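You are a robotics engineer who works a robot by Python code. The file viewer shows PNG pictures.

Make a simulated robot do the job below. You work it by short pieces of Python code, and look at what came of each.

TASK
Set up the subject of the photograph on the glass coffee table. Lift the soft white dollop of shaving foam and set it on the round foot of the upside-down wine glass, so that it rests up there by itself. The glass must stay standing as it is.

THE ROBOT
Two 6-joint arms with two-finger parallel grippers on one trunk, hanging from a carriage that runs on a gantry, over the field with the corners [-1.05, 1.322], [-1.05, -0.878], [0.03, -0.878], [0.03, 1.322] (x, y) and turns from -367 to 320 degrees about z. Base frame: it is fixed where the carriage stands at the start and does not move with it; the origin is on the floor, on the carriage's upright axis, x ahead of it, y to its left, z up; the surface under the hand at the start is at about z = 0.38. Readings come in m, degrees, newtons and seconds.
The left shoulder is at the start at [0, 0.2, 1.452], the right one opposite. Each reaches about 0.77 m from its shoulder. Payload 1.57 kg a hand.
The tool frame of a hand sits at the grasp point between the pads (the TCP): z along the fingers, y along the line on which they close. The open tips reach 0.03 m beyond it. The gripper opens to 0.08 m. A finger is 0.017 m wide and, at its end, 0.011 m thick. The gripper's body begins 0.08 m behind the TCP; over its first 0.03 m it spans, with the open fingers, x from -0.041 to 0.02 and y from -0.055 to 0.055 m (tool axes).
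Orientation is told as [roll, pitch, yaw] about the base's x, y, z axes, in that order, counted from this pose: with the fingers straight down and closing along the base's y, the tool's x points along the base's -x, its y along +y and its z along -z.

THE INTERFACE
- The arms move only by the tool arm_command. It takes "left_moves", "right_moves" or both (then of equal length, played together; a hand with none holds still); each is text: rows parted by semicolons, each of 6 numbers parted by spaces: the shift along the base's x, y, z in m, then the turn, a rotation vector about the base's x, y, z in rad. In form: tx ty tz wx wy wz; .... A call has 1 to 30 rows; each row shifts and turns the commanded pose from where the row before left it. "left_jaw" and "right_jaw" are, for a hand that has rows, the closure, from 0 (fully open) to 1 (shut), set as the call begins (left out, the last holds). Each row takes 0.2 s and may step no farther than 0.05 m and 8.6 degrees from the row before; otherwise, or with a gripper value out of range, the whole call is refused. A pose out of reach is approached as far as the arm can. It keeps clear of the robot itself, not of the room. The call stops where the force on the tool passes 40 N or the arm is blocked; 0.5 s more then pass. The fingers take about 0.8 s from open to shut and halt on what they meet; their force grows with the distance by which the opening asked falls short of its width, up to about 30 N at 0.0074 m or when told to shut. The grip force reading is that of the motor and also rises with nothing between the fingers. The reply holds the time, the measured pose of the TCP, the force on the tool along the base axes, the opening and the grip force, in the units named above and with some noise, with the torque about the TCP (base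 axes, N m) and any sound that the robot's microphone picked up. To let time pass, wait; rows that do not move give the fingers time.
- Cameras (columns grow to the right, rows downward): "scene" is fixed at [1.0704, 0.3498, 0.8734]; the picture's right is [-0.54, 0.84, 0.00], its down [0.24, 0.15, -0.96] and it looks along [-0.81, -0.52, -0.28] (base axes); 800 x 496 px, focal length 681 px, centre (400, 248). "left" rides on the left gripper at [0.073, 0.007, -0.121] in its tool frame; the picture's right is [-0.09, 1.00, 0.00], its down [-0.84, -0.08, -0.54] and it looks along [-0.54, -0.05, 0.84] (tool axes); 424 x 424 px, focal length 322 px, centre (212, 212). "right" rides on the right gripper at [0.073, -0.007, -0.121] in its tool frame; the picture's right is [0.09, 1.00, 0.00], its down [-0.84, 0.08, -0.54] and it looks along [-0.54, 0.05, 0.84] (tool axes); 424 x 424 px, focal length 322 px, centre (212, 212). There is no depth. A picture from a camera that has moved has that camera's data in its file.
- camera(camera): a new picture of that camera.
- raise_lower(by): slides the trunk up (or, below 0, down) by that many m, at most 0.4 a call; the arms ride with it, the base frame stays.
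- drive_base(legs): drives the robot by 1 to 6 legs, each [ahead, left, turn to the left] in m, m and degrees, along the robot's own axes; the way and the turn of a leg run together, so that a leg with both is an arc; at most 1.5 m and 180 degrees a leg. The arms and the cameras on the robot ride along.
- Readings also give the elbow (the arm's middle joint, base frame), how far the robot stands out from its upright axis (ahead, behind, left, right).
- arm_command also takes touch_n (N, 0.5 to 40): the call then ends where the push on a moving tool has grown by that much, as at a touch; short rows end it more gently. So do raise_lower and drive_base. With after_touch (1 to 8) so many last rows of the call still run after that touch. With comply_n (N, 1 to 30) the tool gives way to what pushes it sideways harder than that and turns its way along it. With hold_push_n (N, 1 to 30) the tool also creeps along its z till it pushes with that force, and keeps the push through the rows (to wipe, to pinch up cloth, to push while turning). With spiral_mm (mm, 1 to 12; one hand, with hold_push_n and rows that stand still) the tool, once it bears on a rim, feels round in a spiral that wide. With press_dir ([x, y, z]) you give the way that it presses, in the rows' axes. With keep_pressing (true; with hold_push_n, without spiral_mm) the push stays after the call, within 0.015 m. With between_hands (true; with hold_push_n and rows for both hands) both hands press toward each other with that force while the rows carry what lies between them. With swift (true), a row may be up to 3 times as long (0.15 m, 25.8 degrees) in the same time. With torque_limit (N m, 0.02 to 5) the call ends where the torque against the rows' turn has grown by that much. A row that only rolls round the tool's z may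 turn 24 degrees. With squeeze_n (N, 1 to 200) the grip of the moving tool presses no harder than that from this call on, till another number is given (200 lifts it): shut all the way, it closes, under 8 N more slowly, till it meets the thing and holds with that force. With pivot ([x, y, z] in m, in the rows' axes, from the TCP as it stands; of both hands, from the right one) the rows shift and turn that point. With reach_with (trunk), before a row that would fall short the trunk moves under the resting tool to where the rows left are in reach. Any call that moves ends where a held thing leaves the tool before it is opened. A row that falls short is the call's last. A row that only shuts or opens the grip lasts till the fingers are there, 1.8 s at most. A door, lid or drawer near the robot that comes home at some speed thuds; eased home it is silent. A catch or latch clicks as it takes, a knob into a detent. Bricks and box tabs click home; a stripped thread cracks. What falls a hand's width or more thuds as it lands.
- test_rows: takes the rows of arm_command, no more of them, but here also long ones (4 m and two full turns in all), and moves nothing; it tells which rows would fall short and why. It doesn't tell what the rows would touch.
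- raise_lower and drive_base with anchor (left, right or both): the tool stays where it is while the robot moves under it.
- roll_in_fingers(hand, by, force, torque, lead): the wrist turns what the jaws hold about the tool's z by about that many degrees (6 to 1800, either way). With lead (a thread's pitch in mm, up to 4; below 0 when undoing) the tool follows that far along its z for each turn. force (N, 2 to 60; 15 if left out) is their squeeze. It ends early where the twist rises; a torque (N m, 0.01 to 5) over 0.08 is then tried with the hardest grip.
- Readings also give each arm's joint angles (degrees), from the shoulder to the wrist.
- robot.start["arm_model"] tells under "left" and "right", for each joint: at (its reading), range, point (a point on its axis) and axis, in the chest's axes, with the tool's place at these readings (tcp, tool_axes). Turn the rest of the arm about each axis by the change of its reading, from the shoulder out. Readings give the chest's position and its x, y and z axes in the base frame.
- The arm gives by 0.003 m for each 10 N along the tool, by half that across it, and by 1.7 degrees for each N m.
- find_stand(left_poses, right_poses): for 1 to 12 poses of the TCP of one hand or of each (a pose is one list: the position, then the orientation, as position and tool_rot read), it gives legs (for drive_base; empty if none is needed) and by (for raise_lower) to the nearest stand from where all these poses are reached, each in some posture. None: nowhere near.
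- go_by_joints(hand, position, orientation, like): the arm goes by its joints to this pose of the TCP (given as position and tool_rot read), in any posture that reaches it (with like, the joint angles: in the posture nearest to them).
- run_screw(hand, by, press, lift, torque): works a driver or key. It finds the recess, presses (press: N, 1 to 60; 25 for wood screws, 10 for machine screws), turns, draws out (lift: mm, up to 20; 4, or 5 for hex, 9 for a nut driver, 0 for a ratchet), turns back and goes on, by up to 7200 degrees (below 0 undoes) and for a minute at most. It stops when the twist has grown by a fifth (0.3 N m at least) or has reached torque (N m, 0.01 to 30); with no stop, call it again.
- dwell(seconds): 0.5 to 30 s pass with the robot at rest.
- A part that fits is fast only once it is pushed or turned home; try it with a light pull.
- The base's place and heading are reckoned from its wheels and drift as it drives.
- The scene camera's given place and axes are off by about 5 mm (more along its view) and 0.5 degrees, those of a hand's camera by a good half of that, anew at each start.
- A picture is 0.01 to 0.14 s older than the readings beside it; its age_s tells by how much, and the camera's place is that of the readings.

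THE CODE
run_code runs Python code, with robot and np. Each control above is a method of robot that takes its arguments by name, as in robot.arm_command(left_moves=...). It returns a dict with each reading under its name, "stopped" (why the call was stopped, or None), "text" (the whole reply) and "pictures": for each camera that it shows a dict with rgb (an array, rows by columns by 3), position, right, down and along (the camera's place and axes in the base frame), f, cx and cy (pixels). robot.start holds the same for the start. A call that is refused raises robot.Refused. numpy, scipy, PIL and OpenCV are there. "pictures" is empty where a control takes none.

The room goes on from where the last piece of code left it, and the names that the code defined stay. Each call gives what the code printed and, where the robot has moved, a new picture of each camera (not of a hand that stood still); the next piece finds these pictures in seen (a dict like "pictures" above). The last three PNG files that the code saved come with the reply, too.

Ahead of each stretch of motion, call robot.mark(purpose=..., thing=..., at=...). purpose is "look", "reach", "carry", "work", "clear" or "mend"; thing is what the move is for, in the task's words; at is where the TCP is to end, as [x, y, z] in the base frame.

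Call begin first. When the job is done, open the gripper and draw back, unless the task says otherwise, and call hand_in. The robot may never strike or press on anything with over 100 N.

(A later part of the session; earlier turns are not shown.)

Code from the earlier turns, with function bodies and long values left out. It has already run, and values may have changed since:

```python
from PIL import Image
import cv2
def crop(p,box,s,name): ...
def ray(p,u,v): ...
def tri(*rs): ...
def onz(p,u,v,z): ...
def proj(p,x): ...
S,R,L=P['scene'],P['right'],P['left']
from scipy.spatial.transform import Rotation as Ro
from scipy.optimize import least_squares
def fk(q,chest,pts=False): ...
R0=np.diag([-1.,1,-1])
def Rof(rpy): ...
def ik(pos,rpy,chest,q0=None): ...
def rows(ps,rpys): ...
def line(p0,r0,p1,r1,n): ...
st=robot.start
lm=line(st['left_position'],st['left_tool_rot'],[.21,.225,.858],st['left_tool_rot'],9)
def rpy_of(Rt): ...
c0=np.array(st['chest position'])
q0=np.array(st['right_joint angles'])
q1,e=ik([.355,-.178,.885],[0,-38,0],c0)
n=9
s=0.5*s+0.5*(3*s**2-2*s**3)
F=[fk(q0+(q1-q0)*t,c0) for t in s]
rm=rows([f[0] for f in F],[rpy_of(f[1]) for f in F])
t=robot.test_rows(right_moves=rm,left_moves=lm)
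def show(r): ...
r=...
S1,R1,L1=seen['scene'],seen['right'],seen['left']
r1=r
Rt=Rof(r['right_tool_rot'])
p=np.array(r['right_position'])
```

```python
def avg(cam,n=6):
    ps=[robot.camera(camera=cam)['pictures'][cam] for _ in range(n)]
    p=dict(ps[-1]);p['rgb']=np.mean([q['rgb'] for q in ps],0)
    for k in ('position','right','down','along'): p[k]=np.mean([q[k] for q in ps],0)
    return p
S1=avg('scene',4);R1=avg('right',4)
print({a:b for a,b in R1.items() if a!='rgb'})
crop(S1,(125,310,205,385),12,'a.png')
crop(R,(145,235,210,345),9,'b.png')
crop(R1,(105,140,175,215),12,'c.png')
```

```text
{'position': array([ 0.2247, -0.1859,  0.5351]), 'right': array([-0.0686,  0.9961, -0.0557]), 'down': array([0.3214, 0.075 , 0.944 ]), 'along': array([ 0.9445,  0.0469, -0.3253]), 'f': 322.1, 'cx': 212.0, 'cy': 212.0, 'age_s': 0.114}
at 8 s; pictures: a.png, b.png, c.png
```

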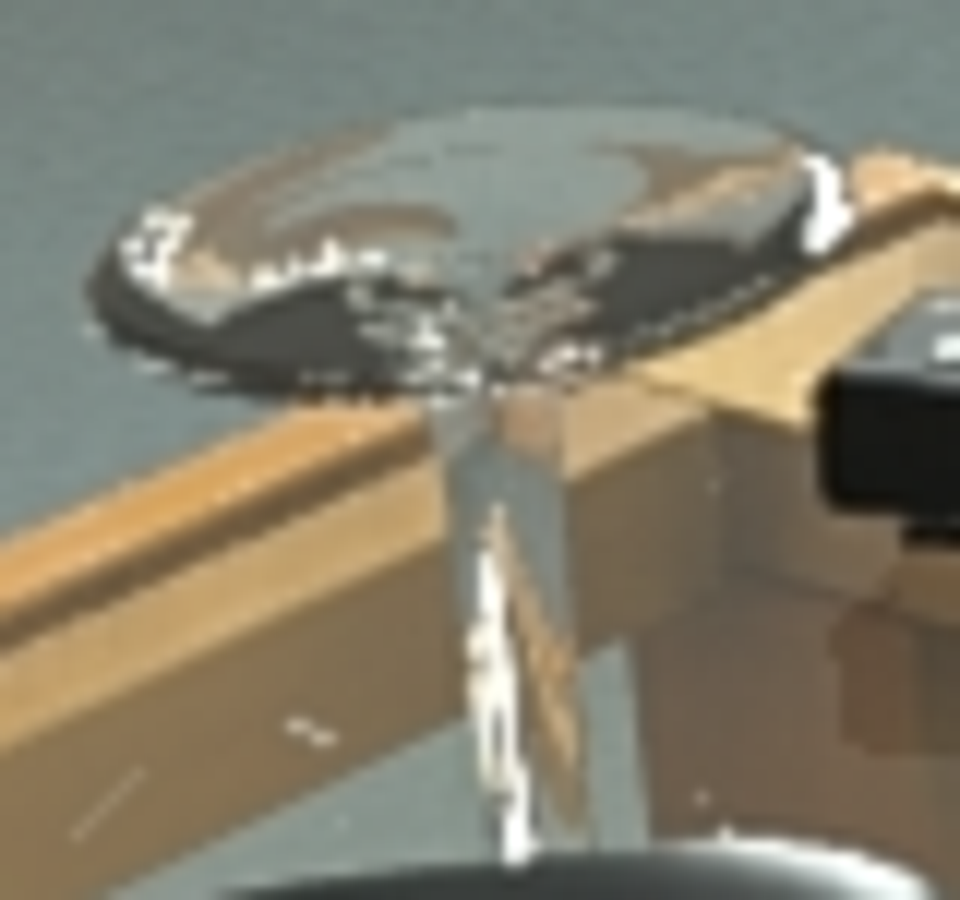

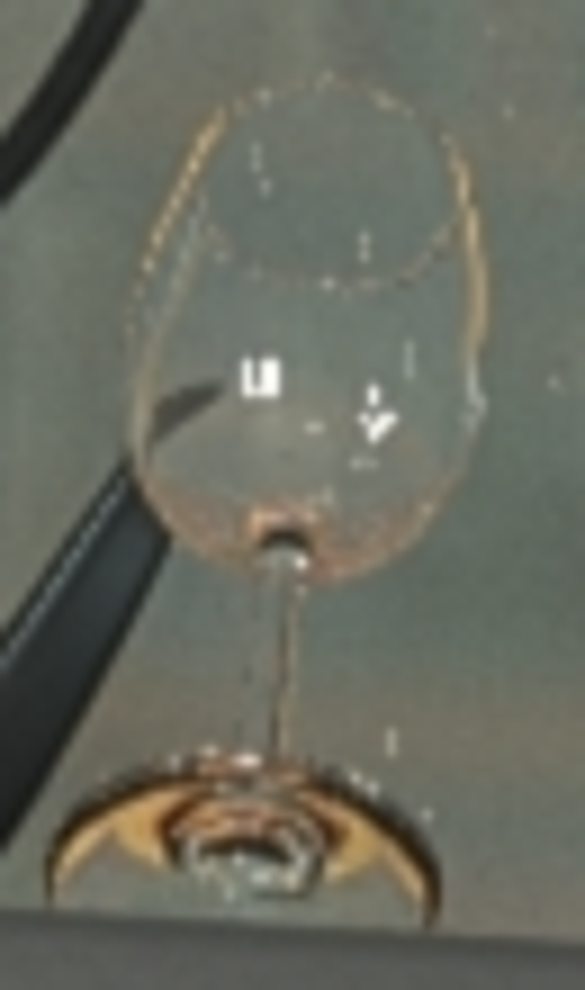

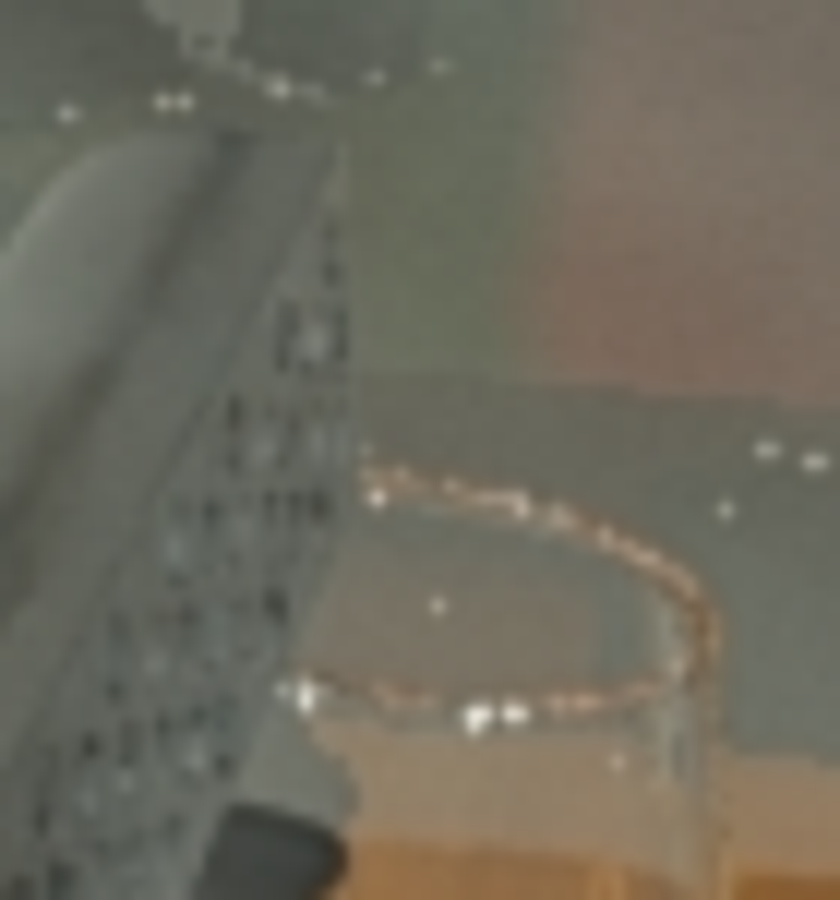

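```python
def px(l,o,s): return [(o[0]+a/s,o[1]+b/s) for a,b in l]
rimR=px([(225,118),(262,96),(325,80),(385,100),(440,135),(455,220),(410,272),(335,286),(260,272),(212,235)],(145,235),9)
rimR1=px([(375,474),(450,490),(560,517),(650,557),(708,625),(670,688),(570,702),(400,694),(320,680)],(105,140),12)
footR=px([(46,885),(70,832),(130,788),(245,760),(340,778),(410,828),(441,885),(437,920)],(145,235),9)
footS=px([(88,290),(130,222),(250,160),(400,118),(570,102),(720,115),(815,155),(845,215),(770,300),(640,360),(400,402),(260,398),(140,358)],(125,310),12)
Sc=dict(S);Sc['cx']=400-1.8;Sc['cy']=248-2.5
def cres(p,pts,c,rad):
    th=np.linspace(0,2*np.pi,1440);X=np.c_[c[0]+rad*np.cos(th),c[1]+rad*np.sin(th),np.full_like(th,c[2])]-p['position']
    z=X@p['along'];U=np.c_[p['cx']+p['f']*(X@p['right'])/z,p['cy']+p['f']*(X@p['down'])/z].astype(np.float32)
    return [cv2.pointPolygonTest(U,(float(u),float(v)),True) for u,v in pts]
s=least_squares(lambda x:np.r_[cres(R,rimR,x[:3],x[3]),cres(R1,rimR1,x[:3],x[3])],[.61,-.26,.38,.03],diff_step=1e-3);print('rim',s.x.round(4),np.abs(s.fun).max())
for SS in (S,Sc):
    s=least_squares(lambda x:np.r_[cres(R,footR,x[:3],x[3]),cres(SS,footS,x[:3],x[3])],[.61,-.26,.567,.035],diff_step=1e-3);print('foot',s.x.round(4),np.abs(s.fun).max())
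# visual hull
oS=px([(145,230),(175,150),(240,100),(300,95),(380,110),(450,170),(520,250),(580,320),(588,400),(560,470),(460,490),(400,520),(330,525),(250,505),(200,450),(165,350)],(300,385),12)
oR=px([(128,390),(145,280),(190,208),(270,175),(350,135),(420,155),(520,210),(548,280),(530,350),(492,395),(470,450),(390,525),(340,547),(240,540),(190,505)],(210,156),14)
oR1=px([(158,510),(190,380),(195,310),(235,210),(330,178),(420,138),(510,130),(610,182),(660,185),(720,220),(748,280),(745,380),(700,475),(658,510),(625,625),(555,665),(510,718),(390,743),(290,715),(225,670)],(160,60),8)
g=np.mgrid[.385:.455:.001,-.21:-.145:.001,.376:.43:.001];X=g.reshape(3,-1).T;ok=np.ones(len(X),bool)
for p,o in ((Sc,oS),(R,oR),(R1,oR1)):
    m=np.zeros((4000,6400),np.uint8);cv2.fillPoly(m,[(np.array(o)*8).astype(np.int32)],1)
    Y=X-p['position'];z=Y@p['along'];u=(8*(p['cx']+p['f']*(Y@p['right'])/z)).astype(int);v=(8*(p['cy']+p['f']*(Y@p['down'])/z)).astype(int)
    ok&=m[v,u]>0
H=X[ok];print(H.mean(0),H.min(0),H.max(0))
V=ok.reshape(g.shape[1:]);tiles=[np.pad(V[:,:,k]*255,1,constant_values=100) for k in range(2,42,4)]
im=np.vstack([np.hstack(tiles[:5]),np.hstack(tiles[5:])]).astype(np.uint8)
Image.fromarray(im).resize((im.shape[1]*3,im.shape[0]*3),0).save('a.png')
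for yaw in range(-40,41,10):
    y=Rof([0,-38,yaw])[:,1];d=H@y;print(yaw,round(d.max()-d.min(),4),H[d<d.min()+.001].mean(0).round(3),H[d>d.max()-.001].mean(0).round(3))
```

```text
rim [ 0.6127 -0.2608  0.3789  0.0308] 0.7649628223323646
foot [ 0.6129 -0.2603  0.567   0.0345] 0.7070495058255173
foot [ 0.613  -0.259   0.5645  0.034 ] 1.7126513343680165
[ 0.42203907 -0.1782513   0.39471749] [ 0.395 -0.202  0.376] [ 0.451 -0.151  0.422]
-40 0.0573 [ 0.4   -0.197  0.405] [ 0.444 -0.161  0.385]
-30 0.0555 [ 0.403 -0.199  0.405] [ 0.441 -0.158  0.385]
-20 0.0529 [ 0.404 -0.199  0.406] [ 0.43  -0.154  0.384]
-10 0.0518 [ 0.411 -0.201  0.405] [ 0.422 -0.151  0.384]
0 0.051 [ 0.422 -0.202  0.402] [ 0.42  -0.151  0.383]
10 0.052 [ 0.426 -0.202  0.399] [ 0.416 -0.152  0.386]
20 0.0521 [ 0.428 -0.201  0.397] [ 0.413 -0.153  0.388]
30 0.0511 [ 0.429 -0.201  0.397] [ 0.41  -0.154  0.388]
40 0.0493 [ 0.434 -0.197  0.401] [ 0.407 -0.156  0.387]
at 8 s; pictures: a.png
```

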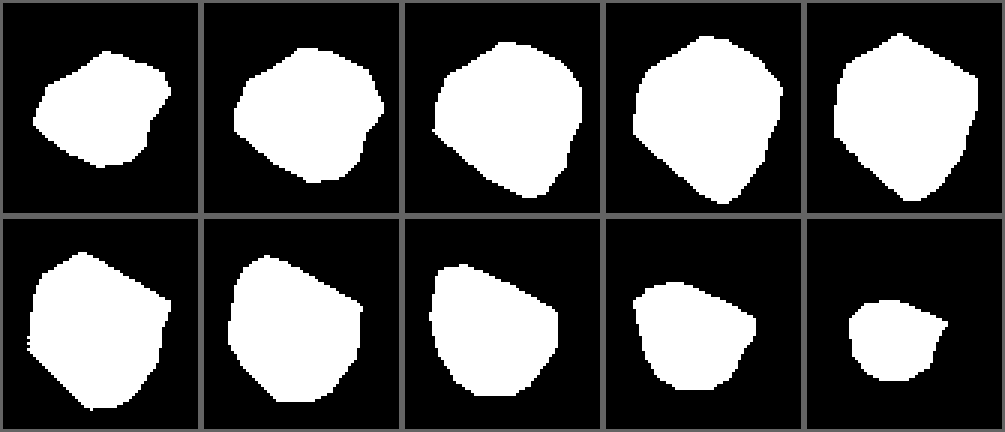

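```python
G=[.4075,-.1768,.4115]
rm=line(r['right_position'],r['right_tool_rot'],G,[0,-38,2.5],7)
t=robot.test_rows(right_moves=rm);print(t['text'])
if 'would fall short' not in t['text']:
    robot.mark(purpose='reach',thing='dollop of shaving foam',at=G)
    r=robot.arm_command(right_moves=rm);show(r)
```

```text
every row is in reach
{'stopped': None, 't': 9.6, 'right_position': [0.4059, -0.1768, 0.4113], 'right_tool_rot': [0.2, -37.9, 2.5], 'right_ft_force': [0.3, 0.3, 0.0], 'right_wrist_torque': [0.02, -0.01, -0.01], 'right_gripper_width': 0.08, 'right_grasp_force': 0.1, 'right_joint angles': [-3.5, 15.9, 0.0, 32.6, -2.2, -10.8, 3.0], 'chest position': [-0.0013, 0.0007, 1.0515], 'left_position': [0.212, 0.223, 0.459]}
at 10 s; pictures: scene, right
```

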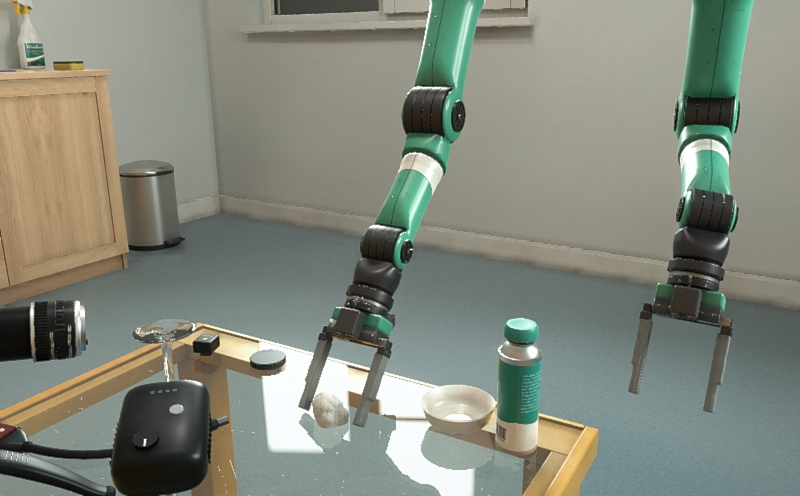

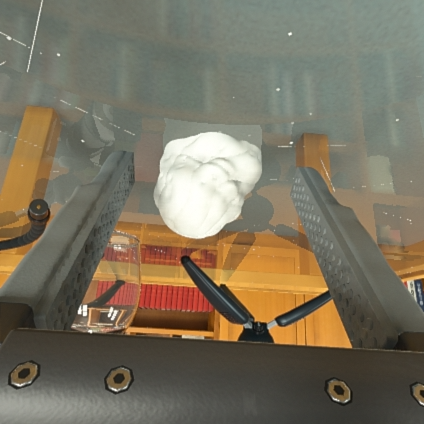

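```python
S2,R2=seen['scene'],seen['right'];r2=r
crop(R2,(110,105,320,265),5,'a.png');crop(S2,(285,370,395,460),9,'b.png')
print(tri(ray(R,234,180.4),ray(R1,215.5,114),ray(R2,206,184)))
Rt=Rof(r['right_tool_rot']);p=np.array(r['right_position'])
for sy in (-1,1):
    for dx in (-.0085,.0085):
        for dz in (.03,.01):
            x=p+Rt@[dx,sy*.024,dz];print(sy,dx,dz,x.round(4),proj(R2,x).round(1))
```

```text
(array([ 0.4191, -0.1777,  0.3968]), [0.0008, 0.0021, 0.0015])
-1 -0.0085 0.03 [ 0.4321 -0.1996  0.3928] [163.4 180.4]
-1 -0.0085 0.01 [ 0.4198 -0.2002  0.4086] [158.  199.7]
-1 0.0085 0.03 [ 0.4187 -0.2002  0.3823] [163.8 149.9]
-1 0.0085 0.01 [ 0.4064 -0.2008  0.3981] [158.1 166.9]
1 -0.0085 0.03 [ 0.4299 -0.1516  0.3929] [253.9 187.9]
1 -0.0085 0.01 [ 0.4176 -0.1522  0.4087] [258.4 207.8]
1 0.0085 0.03 [ 0.4165 -0.1522  0.3825] [259.4 158.2]
1 0.0085 0.01 [ 0.4042 -0.1528  0.3983] [264.8 176. ]
at 10 s; pictures: a.png, b.png
```

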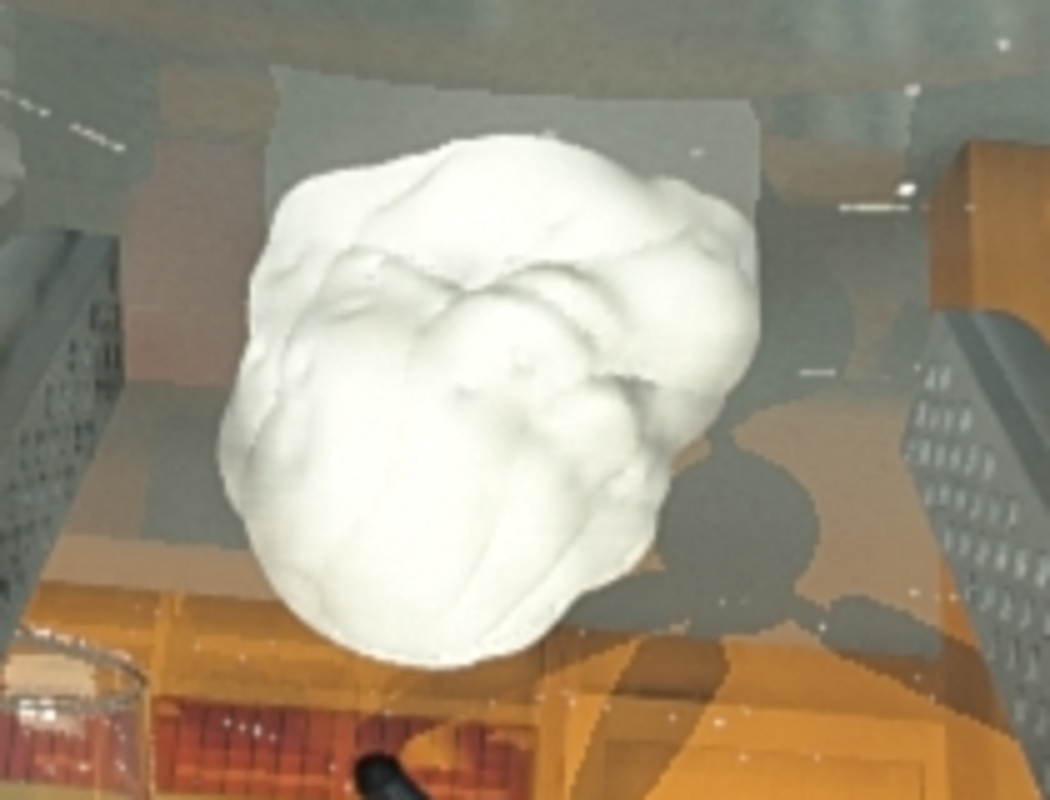

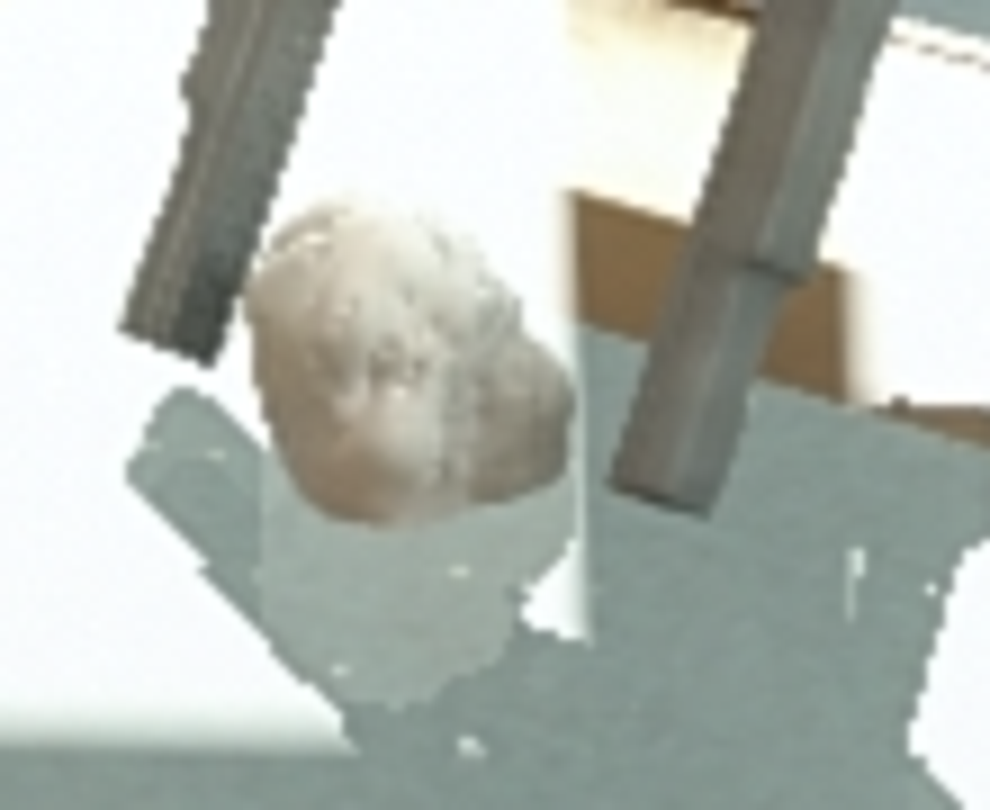

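```python
robot.mark(purpose='reach',thing='dollop of shaving foam',at=r['right_position'])
r=robot.arm_command(right_moves='0 0 0 0 0 0',right_jaw=0.55,squeeze_n=1.5);print(r['text'])
```

```text
t: 12.9
left_position: [0.2093, 0.2229, 0.4577]
left_tool_rot: [0.0, -28.7, -0.1]
left_ft_force: [-0.3, 0.0, -0.6]
left_mean force: [0.09, 0.04, 0.09]
left_wrist_torque: [-0.01, 0.01, 0.04]
left_gripper_width: 0.08
left_grasp_force: 0.0
left_joint angles: [12.7, -26.6, 0.0, 97.1, 8.9, -42.8, -17.8]
left_elbow: [-0.1025, 0.1757, 0.7651]
right_position: [0.4068, -0.1766, 0.4102]
right_tool_rot: [0.2, -37.9, 2.5]
right_ft_force: [-0.3, 0.6, -0.5]
right_mean force: [-0.02, 0.11, 0.09]
right_wrist_torque: [-0.01, 0.0, 0.03]
right_gripper_width: 0.0355
right_grasp_force: 0.3
right_joint angles: [-3.5, 15.9, 0.0, 32.7, -2.1, -10.9, 2.8]
right_elbow: [0.117, -0.1932, 0.7694]
right joints allow a turn about the tool's z of: [170.0, -180.0]
trunk travel left (down, up): [-0.211, 0.425]
robot x, y, heading: [0.0027, -0.0013, -0.1]
stands out: [0.432, 0.168, 0.278, 0.266]
chest position: [-0.0015, 0.0007, 1.0515]
chest axes: [[1.0, 0.0, 0.0], [0.0, 1.0, 0.0], [0.0, 0.0, 1.0]]
at 13 s; pictures: scene, right
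```

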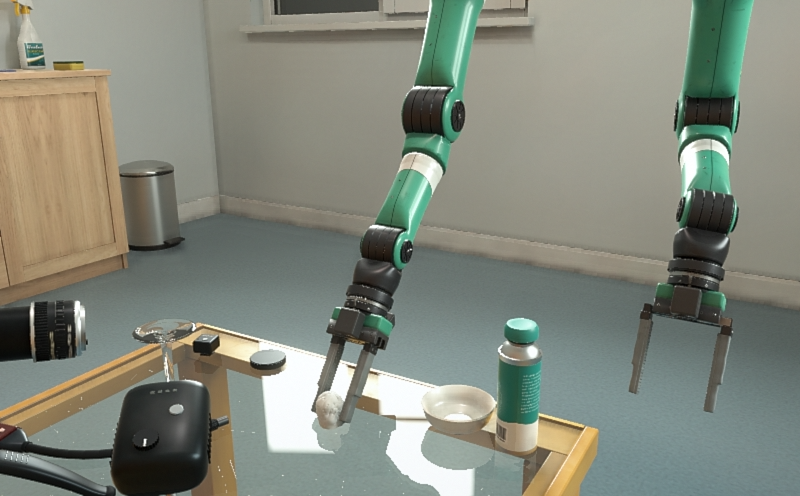

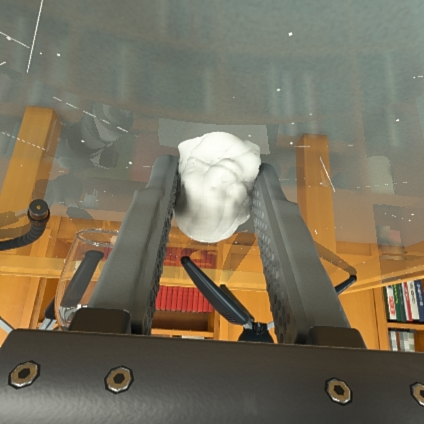

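```python
S3,R3=seen['scene'],seen['right'];r3=r
crop(R3,(110,105,320,265),5,'a.png');crop(S3,(285,370,395,460),9,'b.png')
from scipy.interpolate import PchipInterpolator
def curve(W,n):
    W=np.array(W,float);d=np.r_[0,np.cumsum(np.linalg.norm(np.diff(W[:,:3],axis=0),axis=1))];d/=d[-1]
    s=np.linspace(0,1,n+1);s=0.3*s+0.7*(3*s**2-2*s**3)
    Y=PchipInterpolator(d,W)(s);return Y
c=np.array(r['chest position'])
W=[np.r_[r['right_position'],r['right_tool_rot']],[.411,-.178,.455,0,-38,2.5],[.445,-.192,.54,0,-42,1],[.495,-.218,.607,0,-47,-2.3],[.545,-.24,.628,0,-47,-4.4],[.585,-.255,.625,0,-41,-5.5]]
Y=curve(W,20)
for y in Y: print(y.round(3),ik(y[:3],y[3:],c))
print(robot.test_rows(right_moves=rows(Y[:,:3],Y[:,3:]))['text'])
```

```text
[  0.407  -0.177   0.41    0.2   -37.9     2.5  ] (array([-3.3, 17. ,  0. , 30.4, -1.7, -9.5,  2.3]), 0.0)
[  0.407  -0.177   0.417   0.16  -37.903   2.5  ] (array([ -3.3,  14.2,   0. ,  37.6,  -1.4, -13.9,   2. ]), 0.0)
[  0.408  -0.177   0.427   0.102 -37.915   2.5  ] (array([ -3.3,  11.6,   0. ,  45. ,  -1.2, -18.7,   1.8]), 0.0)
[  0.409  -0.177   0.439   0.038 -37.944   2.5  ] (array([ -3.3,   9.3,   0. ,  52.2,  -1.1, -23.5,   1.6]), 0.0)
[  0.411  -0.178   0.453   0.    -37.994   2.5  ] (array([ -3.1,   7.4,   0. ,  59. ,  -0.8, -28.4,   1.2]), 0.0)
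[  0.414  -0.179   0.47    0.    -38.225   2.44 ] (array([ -2.9,   6. ,   0. ,  65.2,  -0.5, -33. ,   0.8]), 0.0)
[  0.42   -0.181   0.487   0.    -38.873   2.225] (array([ -2.5,   5.2,   0. ,  70.5,  -0.3, -36.8,   0.4]), 0.0)
[  0.427  -0.184   0.506   0.    -39.865   1.87 ] (array([ -2. ,   5. ,   0. ,  74.9,  -0.1, -40. ,   0.1]), 0.0)
[  0.437  -0.188   0.525   0.    -41.041   1.413] (array([ -1.3,   5.2,   0. ,  78.6,   0.1, -42.8,  -0.1]), 0.0)
[  0.447  -0.193   0.543   0.    -42.19    0.912] (array([ -0.7,   5.8,   0. ,  81.7,   0.2, -45.3,  -0.3]), 0.0)
[  0.457  -0.198   0.562   0.    -43.666   0.22 ] (array([ -0. ,   6.6,   0. ,  84.3,   0.2, -47.3,  -0.3]), 0.0)
[  0.47   -0.205   0.581   0.    -45.316  -0.658] (array([  0.7,   7.8,   0. ,  86.1,   0.1, -48.6,  -0.1]), 0.0)
[  0.483  -0.212   0.597   0.    -46.585  -1.577] (array([  1.5,   9.6,   0. ,  86.7,  -0.1, -49.7,   0.1]), 0.0)
[  0.497  -0.219   0.608   0.    -47.     -2.398] (array([  2.2,  12.2,   0. ,  85.7,  -0.1, -50.9,   0.2]), 0.0)
[  0.513  -0.226   0.618   0.    -47.     -3.151] (array([  3. ,  15.5,   0. ,  83.4,  -0.1, -51.8,   0.2]), 0.0)
[  0.529  -0.233   0.625   0.    -47.     -3.833] (array([  3.7,  18.9,   0. ,  79.9,  -0.1, -51.8,   0.2]), 0.0)
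[  0.545  -0.24    0.628   0.    -47.     -4.384] (array([  4.2,  22.2,   0. ,  75.3,  -0.1, -50.5,   0.2]), 0.0)
[  0.558  -0.245   0.628   0.    -46.08   -4.805] (array([  4.7,  25.8,   0. ,  70. ,  -0.1, -49.7,   0.2]), 0.0)
[  0.57   -0.249   0.627   0.    -44.173  -5.126] (array([  5. ,  29.8,   0. ,  64.3,  -0.1, -49.9,   0.1]), 0.0)
[  0.579  -0.253   0.626   0.    -42.316  -5.355] (array([  5.3,  33.5,   0. ,  58.6,  -0.1, -49.8,   0.1]), 0.0)
[  0.585  -0.255   0.625   0.    -41.     -5.5  ] (array([  5.5,  36.3,   0. ,  53.9,  -0. , -49.2,   0.1]), 0.0)
every row is in reach
at 13 s; pictures: scene, a.png, b.png
```

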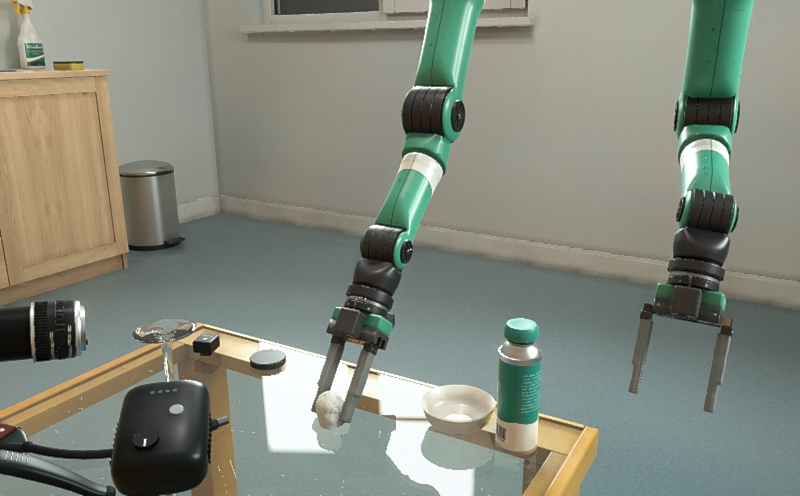

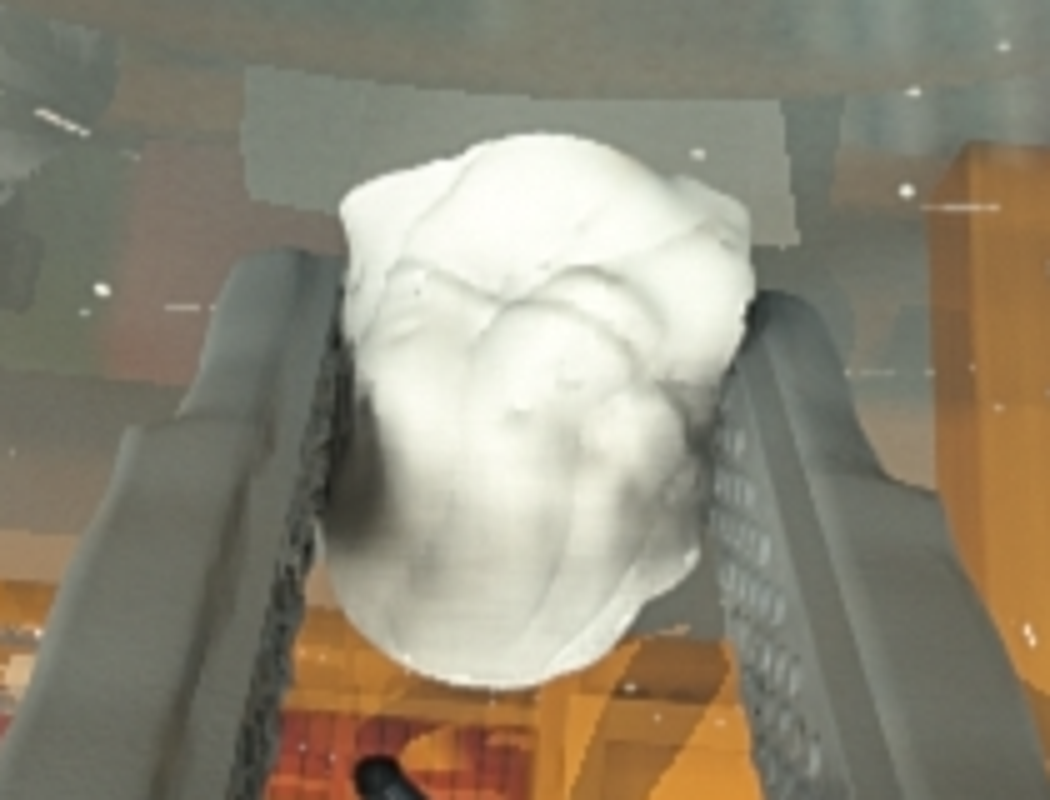

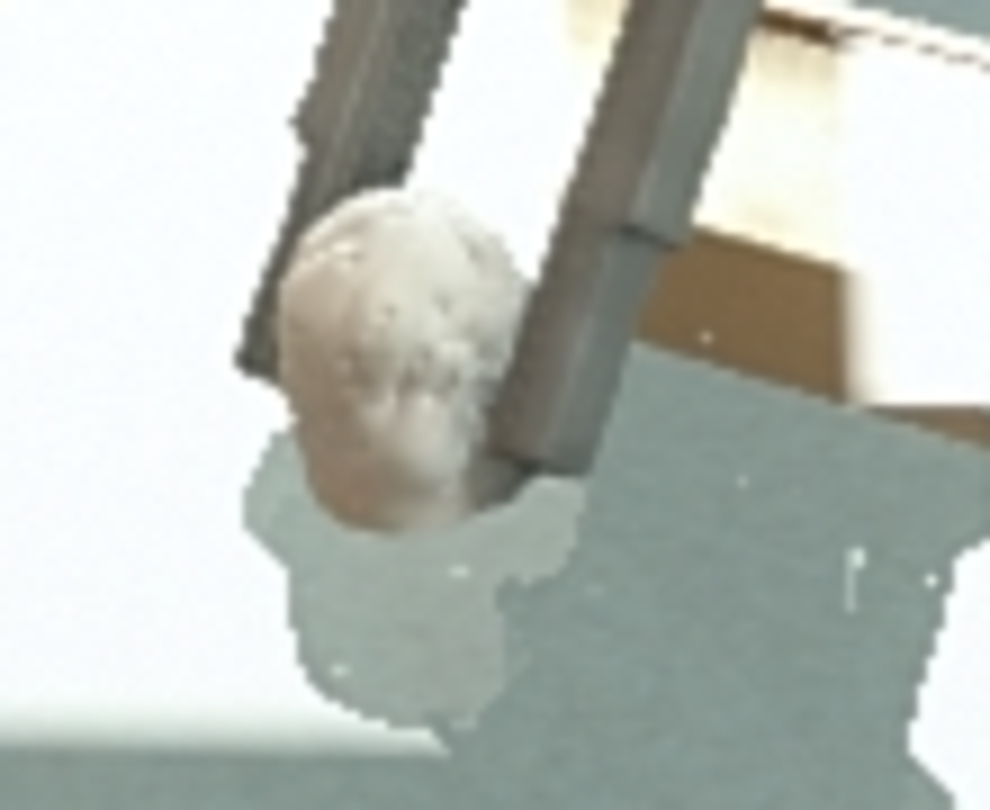

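```python
robot.mark(purpose='carry',thing='dollop of shaving foam',at=[.411,-.178,.453])
r=robot.arm_command(right_moves=rows(Y[:5,:3],Y[:5,3:]));show(r)
p=robot.camera(camera='right')['pictures']['right'];crop(p,(110,105,320,265),5,'a.png')
p=robot.camera(camera='scene')['pictures']['scene'];crop(p,(285,345,395,460),7,'b.png')
```

```text
{'stopped': None, 't': 14.2, 'right_position': [0.4097, -0.1782, 0.4556], 'right_tool_rot': [-0.3, -37.9, 2.8], 'right_ft_force': [0.2, 0.5, 0.9], 'right_wrist_torque': [-0.04, 0.02, 0.01], 'right_gripper_width': 0.0355, 'right_grasp_force': 0.3, 'right_joint angles': [-3.4, 6.7, 0.0, 60.3, -1.4, -29.2, 1.7], 'chest position': [-0.0015, 0.0007, 1.0515], 'left_position': [0.2093, 0.223, 0.4577]}
at 14 s; pictures: scene, right, a.png, b.png
```

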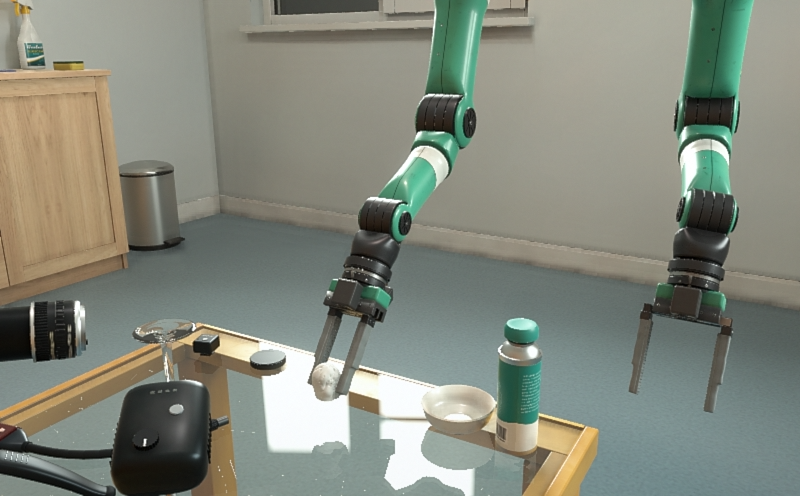

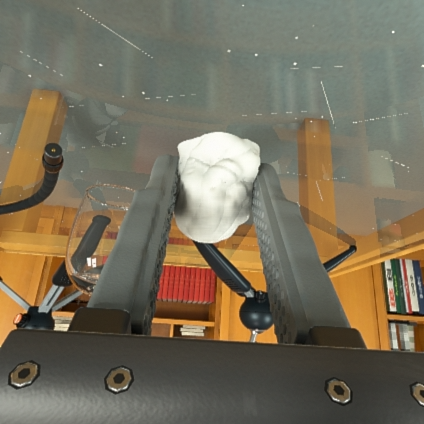

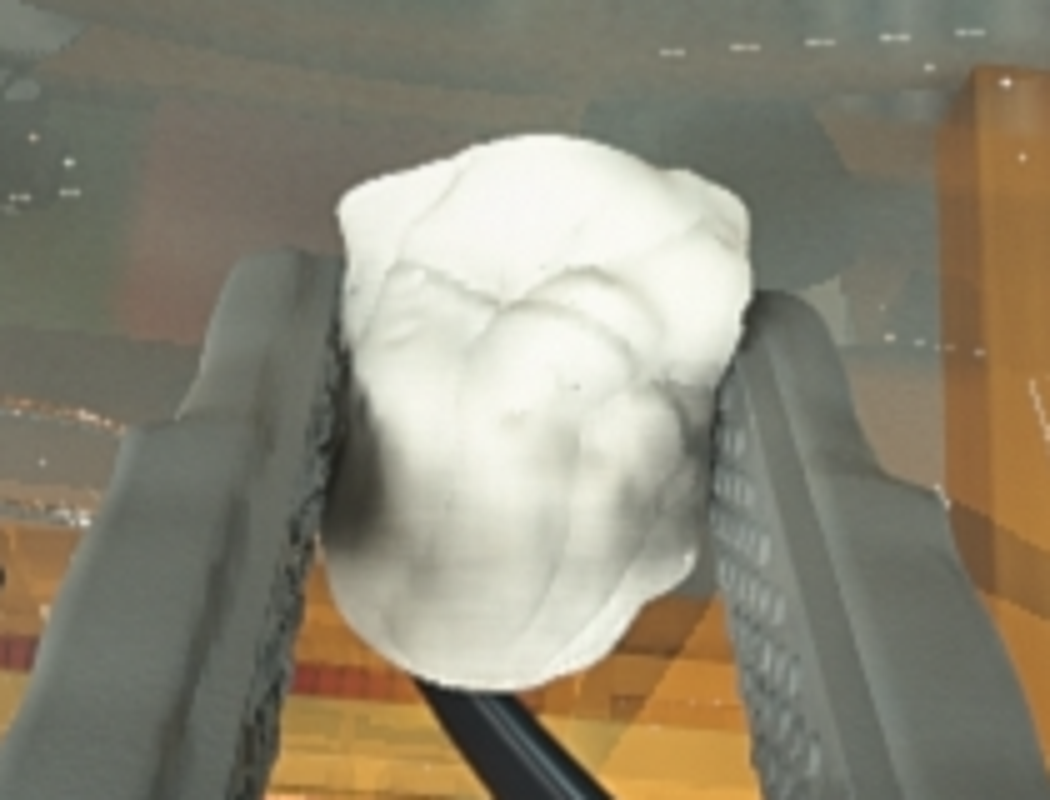

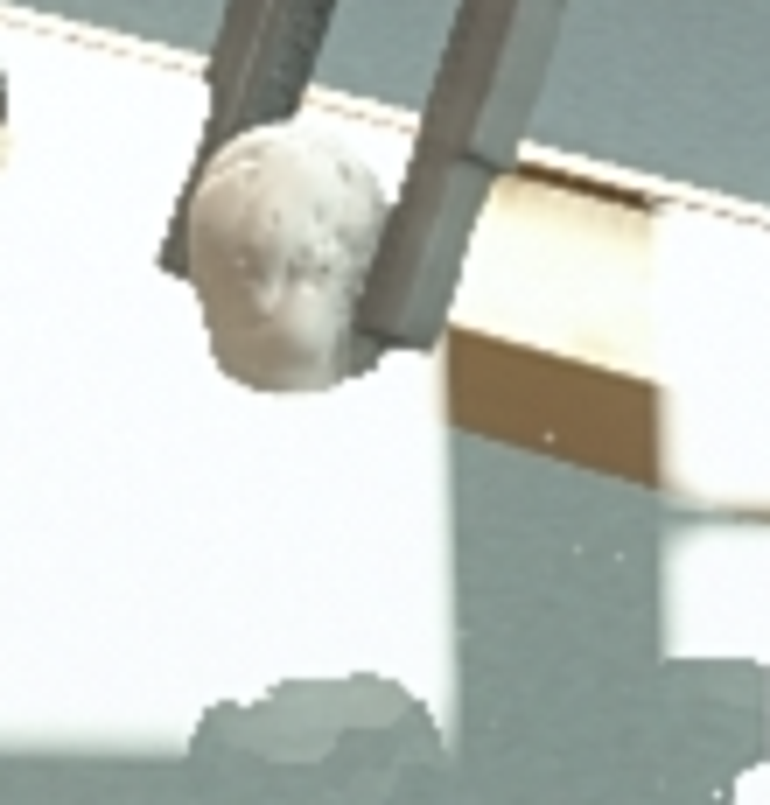

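```python
R4=seen['right']
robot.mark(purpose='carry',thing='dollop of shaving foam',at=[.585,-.255,.625])
r=robot.arm_command(right_moves=rows(Y[4:,:3],Y[4:,3:]));show(r)
R5=robot.camera(camera='right')['pictures']['right'];crop(R5,(110,60,320,265),5,'a.png')
S5=robot.camera(camera='scene')['pictures']['scene'];crop(S5,(110,255,230,365),8,'b.png');r5=r
```

```text
{'stopped': None, 't': 18.0, 'right_position': [0.583, -0.2554, 0.6262], 'right_tool_rot': [-0.1, -40.7, -5.4], 'right_ft_force': [-0.5, 0.5, 0.1], 'right_wrist_torque': [0.0, 0.01, 0.02], 'right_gripper_width': 0.0355, 'right_grasp_force': 0.2, 'right_joint angles': [5.4, 35.5, 0.0, 55.8, -0.2, -50.5, 0.1], 'chest position': [-0.0015, 0.0007, 1.0515], 'left_position': [0.2093, 0.2228, 0.4577]}
at 18 s; pictures: scene, right, a.png, b.png
```

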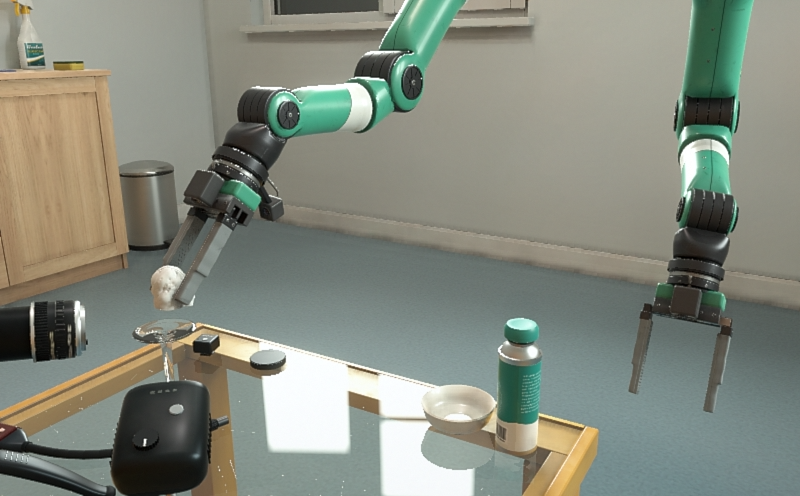

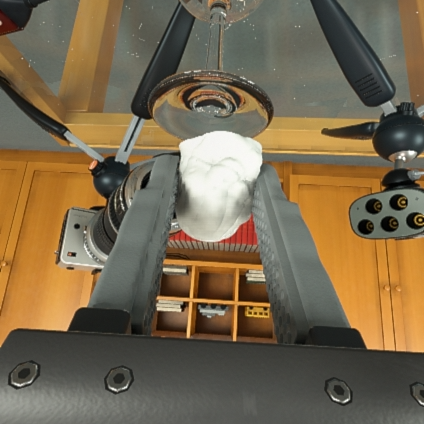

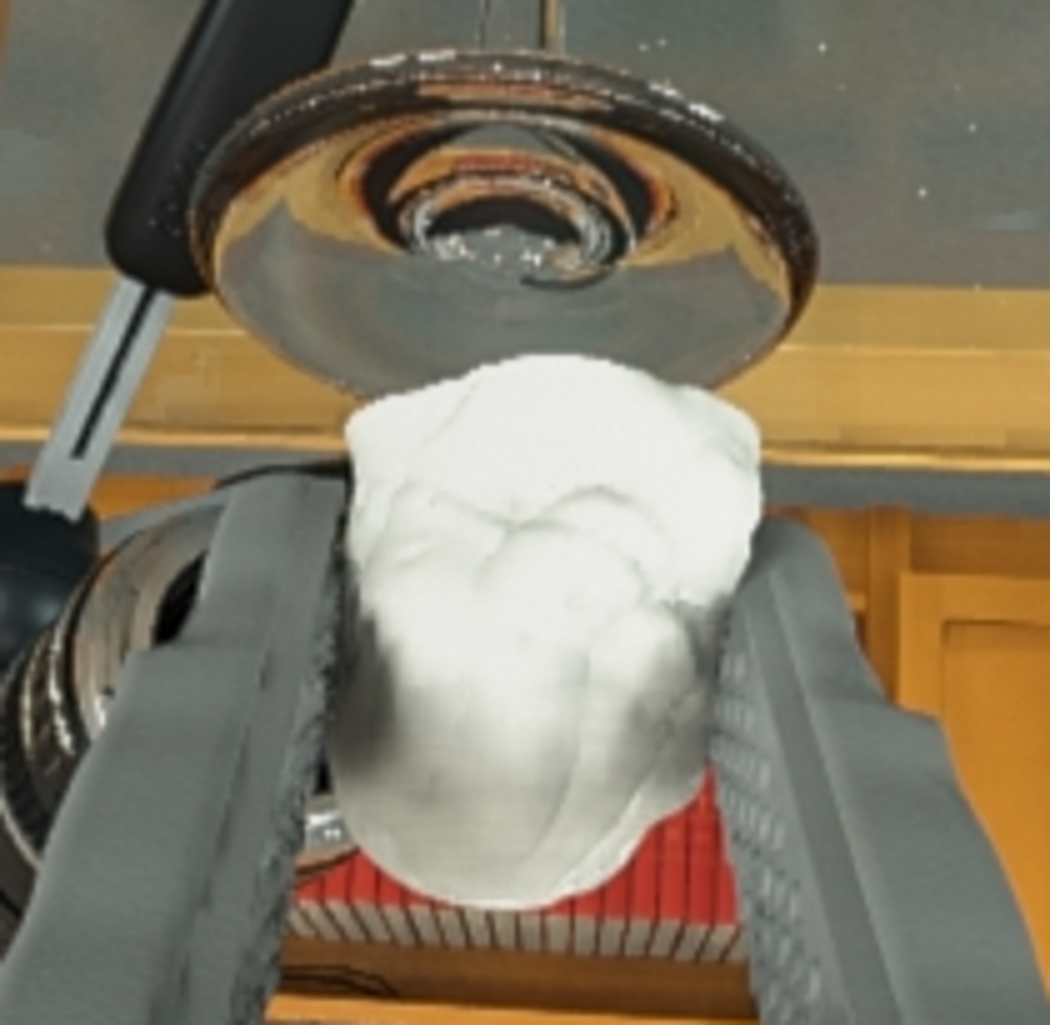

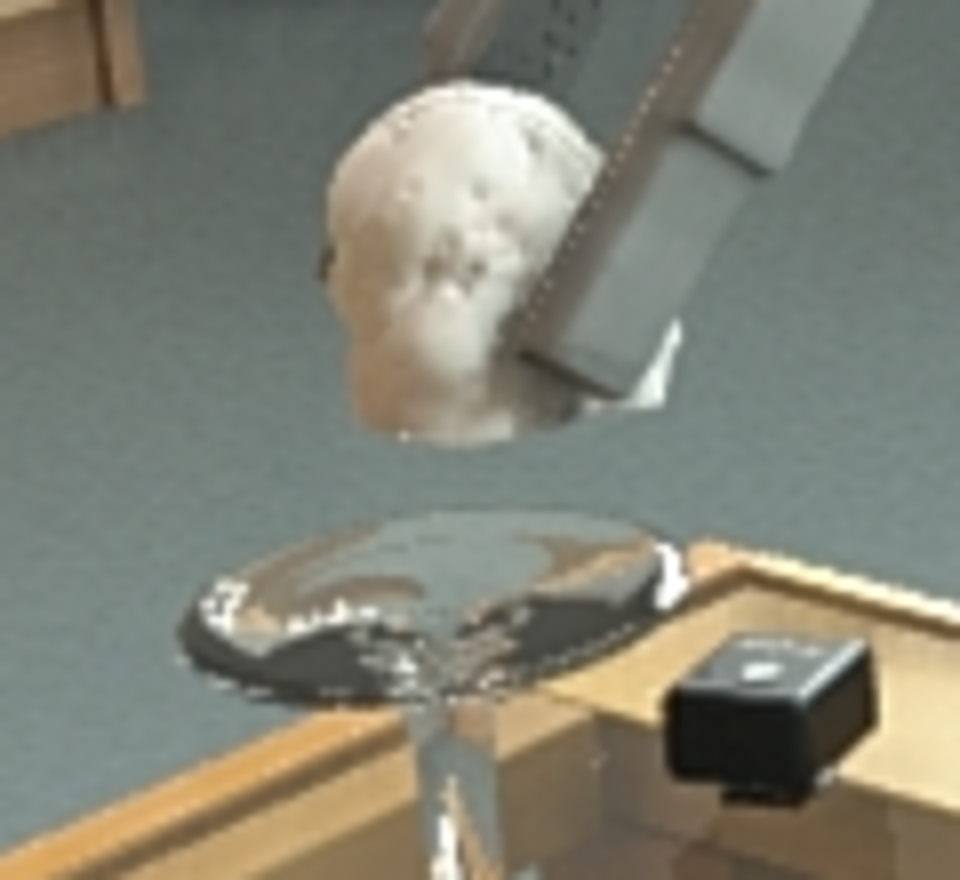

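```python
footR5=px([(188,225),(215,155),(290,88),(380,55),(480,48),(600,62),(700,103),(780,170),(820,255),(795,325),(725,384),(345,392),(265,345),(210,285)],(110,60),5)
def disc(p,pts,c,rad,h=.0015):
    th=np.linspace(0,2*np.pi,360);Xs=[]
    for a in np.linspace(-np.pi/2,np.pi/2,7):
        rr=rad-h+h*np.cos(a);Xs.append(np.c_[c[0]+rr*np.cos(th),c[1]+rr*np.sin(th),np.full_like(th,c[2]+h*np.sin(a))])
    X=np.vstack(Xs)-p['position'];z=X@p['along'];U=np.c_[p['cx']+p['f']*(X@p['right'])/z,p['cy']+p['f']*(X@p['down'])/z].astype(np.float32)
    U=cv2.convexHull(U)
    return [cv2.pointPolygonTest(U,(float(u),float(v)),True) for u,v in pts]
for nm,views in (('R,R5',((R,footR),(R5,footR5))),('S,R5',((S,footS),(R5,footR5))),('Sc,R5',((Sc,footS),(R5,footR5))),('all',((S,footS),(R,footR),(R5,footR5)))):
    s=least_squares(lambda x:np.concatenate([disc(p,o,x[:3],x[3]) for p,o in views]),[.612,-.26,.567,.035],diff_step=1e-3);print(nm,s.x.round(4),np.abs(s.fun).max().round(2))
Rt=Rof(r['right_tool_rot']);p=np.array(r['right_position'])
for dx in (-.0085,.0085):
    for y in (.0178,.0288,-.0178,-.0288):
        x=p+Rt@[dx,y,.03];print(dx,y,x.round(4),((proj(S,x)-[110,255])*8).round(0))
print(R5['position'],p+Rt@[.073,-.007,-.121])
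print('foam',tri(ray(S,110+490/8,255+270/8),ray(R5,216,185)))
print('lens',tri(ray(S,85,328),ray(R5,158,198)))
print('lamp',tri(ray(S,170,430),ray(R5,392,214)))
for q in (r2,r3): print(q['right_position'],fk(q['right_joint angles'],np.array(q['chest position']))[0].round(4))
print(r['right_position'],fk(r['right_joint angles'],np.array(r['chest position']))[0].round(4))
print(R2['position'],R3['position'])
```

```text
R,R5 [ 0.5956 -0.2603  0.573   0.0324] 3.66
S,R5 [ 0.6085 -0.2617  0.5645  0.0352] 3.63
Sc,R5 [ 0.6102 -0.2615  0.563   0.0354] 1.28
all [ 0.6086 -0.2616  0.5647  0.0351] 4.12
-0.0085 0.0178 [ 0.6106 -0.2402  0.609 ] [516. 347.]
-0.0085 0.0288 [ 0.6116 -0.2292  0.609 ] [564. 365.]
-0.0085 -0.0178 [ 0.6072 -0.2756  0.609 ] [368. 292.]
-0.0085 -0.0288 [ 0.6061 -0.2866  0.609 ] [324. 276.]
0.0085 0.0178 [ 0.5978 -0.239   0.5979] [603. 396.]
0.0085 0.0288 [ 0.5988 -0.228   0.5979] [651. 414.]
0.0085 -0.0178 [ 0.5944 -0.2744  0.5979] [455. 341.]
0.0085 -0.0288 [ 0.5933 -0.2854  0.598 ] [411. 324.]
[ 0.4477 -0.2497  0.67  ] [ 0.44870139 -0.24952411  0.67034019]
foam (array([ 0.5998, -0.2564,  0.6124]), [0.0018, 0.0018])
lens (array([ 0.6831, -0.3014,  0.5886]), [0.0032, 0.0032])
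lamp (array([ 0.7529, -0.085 ,  0.5701]), [0.0036, 0.0036])
[0.4059, -0.1768, 0.4113] [ 0.4047 -0.1757  0.4105]
[0.4068, -0.1766, 0.4102] [ 0.4048 -0.1756  0.4108]
[0.583, -0.2554, 0.6262] [ 0.5817 -0.2546  0.6259]
[ 0.2759 -0.1885  0.4633] [ 0.2746 -0.189   0.4618]
at 18 s; pictures: none, as the robot has not moved
```

```python
views={'R':(R,st),'R1':(R1,r1),'R2':(R2,r2),'R5':(R5,r5)}
def pert(p,dp,dw):
    q=dict(p);M=np.c_[p['right'],p['down'],p['along']];M2=M@Ro.from_rotvec(dw).as_matrix()
    q['position']=p['position']+M@dp;q['right'],q['down'],q['along']=M2.T;return q
def sil(p,pts,c,rad,h):
    # signed pixel distance of outline points to a rounded disc, by support functions
    th=np.linspace(0,2*np.pi,240,endpoint=False);Xs=[]
    for a in (np.linspace(-np.pi/2,np.pi/2,7) if h else [0]):
        rr=rad-h+h*np.cos(a);Xs.append(np.c_[c[0]+rr*np.cos(th),c[1]+rr*np.sin(th),np.full_like(th,c[2]+h*np.sin(a))])
    X=np.vstack(Xs)-p['position'];z=X@p['along'];U=np.c_[p['cx']+p['f']*(X@p['right'])/z,p['cy']+p['f']*(X@p['down'])/z]
    N=np.c_[np.cos(th),np.sin(th)];sup=(U@N.T).max(0)
    return (np.array(pts)@N.T-sup).max(1)
pts={'goose':{'S':(227.5,420.3),'R':(167.5,215),'R1':(92.5,151.5),'R2':(38.5,207)},'leg':{'R':(217.4,282.8),'R1':(202.5,214),'R2':(185.5,259.5)},
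     'foam':{'S':(330.5,411),'R':(234,180.4),'R1':(216,114.5),'R2':(207.5,185)},'cap':{'S':(268,359.5),'R':(114.5,115.3)}}
sig={'goose':1.2,'leg':1.,'foam':2.,'cap':1.2}
P0=np.array([[.508,-.291,.385],[.678,-.179,.383],[.42,-.178,.396],[.33,-.378,.387]])
fing=[('R1',[-.0085,-.041,.03],(320.3,345)),('R1',[.0085,-.041,.03],(327.5,347.8)),('R1',[-.0085,.041,.03],(369.2,358.2)),
      ('R2',[.0085,-.041,.03],(285+212/9,370+366/9)),('R2',[-.0085,.041,.03],(285+608/9,370+485/9)),('R5',[-.0085,.0188,.03],(110+520/8,255+353/8))]
def res(x,out=False):
    Sx=pert(S,x[0:3],x[3:6]);C={'S':Sx};T={}
    for i,(k,(p,rr)) in enumerate(views.items()):
        Rt=Rof(rr['right_tool_rot'])
        tcp=(np.array(rr['right_position'])+p['position']-Rt@[.073,-.007,-.121])/2+x[12+3*i:15+3*i];T[k]=(tcp,Rt)
        q=dict(p);q['position']=tcp+Rt@[.073,-.007,-.121];C[k]=pert(q,x[6:9],x[9:12])
    gx,gy,zt,rr_,zf,rf=x[24:30];PP=x[30:].reshape(-1,3)
    e=[x[0:3]/[.004,.004,.008],x[3:6]/.007,x[6:9]/[.0025,.0025,.004],x[9:12]/.004,x[12:24]/.0008]
    e+=[sil(C['R'],rimR,[gx,gy,zt],rr_,0)/1,sil(C['R1'],rimR1,[gx,gy,zt],rr_,0)/1]
    e+=[sil(C[k],o,[gx,gy,zf],rf,.0015)/.8 for k,o in (('R',footR),('S',footS),('R5',footR5))]
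    for j,(n,ob) in enumerate(pts.items()):
        e+=[(proj(C[k],PP[j])-uv)/sig[n] for k,uv in ob.items()]
    e+=[(proj(Sx,T[k][0]+T[k][1]@v)-uv)/.8 for k,v,uv in fing]
    t,Rt=T['R2']
    for dx,uv in ((.0085,(215.5,159.9)),(-.0085,(212.7,187.5))):
        e.append(((proj(C['R2'],t+Rt@[dx,.041,.03])+proj(C['R2'],t+Rt@[dx,-.041,.03]))/2-uv)/1.)
    return (C,T) if out else np.concatenate(e)
x0=np.r_[np.zeros(24),.612,-.26,.38,.031,.565,.035,P0.ravel()]
s=least_squares(res,x0,x_scale=.001);xb=s.x;sd=np.sqrt(np.diag(np.linalg.inv(s.jac.T@s.jac)))
np.set_printoptions(suppress=True,linewidth=160)
print(xb[:12].round(4));print(xb[12:24].round(4));print('glass',xb[24:30].round(4),sd[24:30].round(4));print(xb[30:].reshape(-1,3).round(4));print(np.sqrt(np.mean(s.fun**2)),np.abs(s.fun).max())
C,T=res(xb,True);print({k:v[0].round(4) for k,v in T.items()})
print('held foam',tri(ray(C['S'],110+490/8,255+270/8),ray(C['R5'],217,185)))
```

```text
[-0.0004 -0.001  -0.0019 -0.004   0.0036  0.0056 -0.0013 -0.0013  0.0062 -0.0015  0.0003  0.0002]
[ 0.0001  0.0003  0.0001 -0.0004 -0.0006  0.0004  0.     -0.0002 -0.0003  0.0003  0.0006 -0.0003]
glass [ 0.6099 -0.2619  0.3802  0.0306  0.5648  0.0341] [0.001  0.0007 0.0011 0.0006 0.0007 0.0003]
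[[ 0.5051 -0.2897  0.3877]
 [ 0.6735 -0.1803  0.3848]
 [ 0.4206 -0.1793  0.3959]
 [ 0.331  -0.3767  0.3842]]
0.5126862588983937 1.6508026492082024
{'R': array([ 0.2433, -0.2313,  0.7679]), 'R1': array([ 0.3572, -0.1804,  0.486 ]), 'R2': array([ 0.4066, -0.1763,  0.4117]), 'R5': array([ 0.5828, -0.2549,  0.6258])}
held foam (array([ 0.5985, -0.2561,  0.6119]), [0.0011, 0.0011])
at 18 s; pictures: none, as the robot has not moved
```

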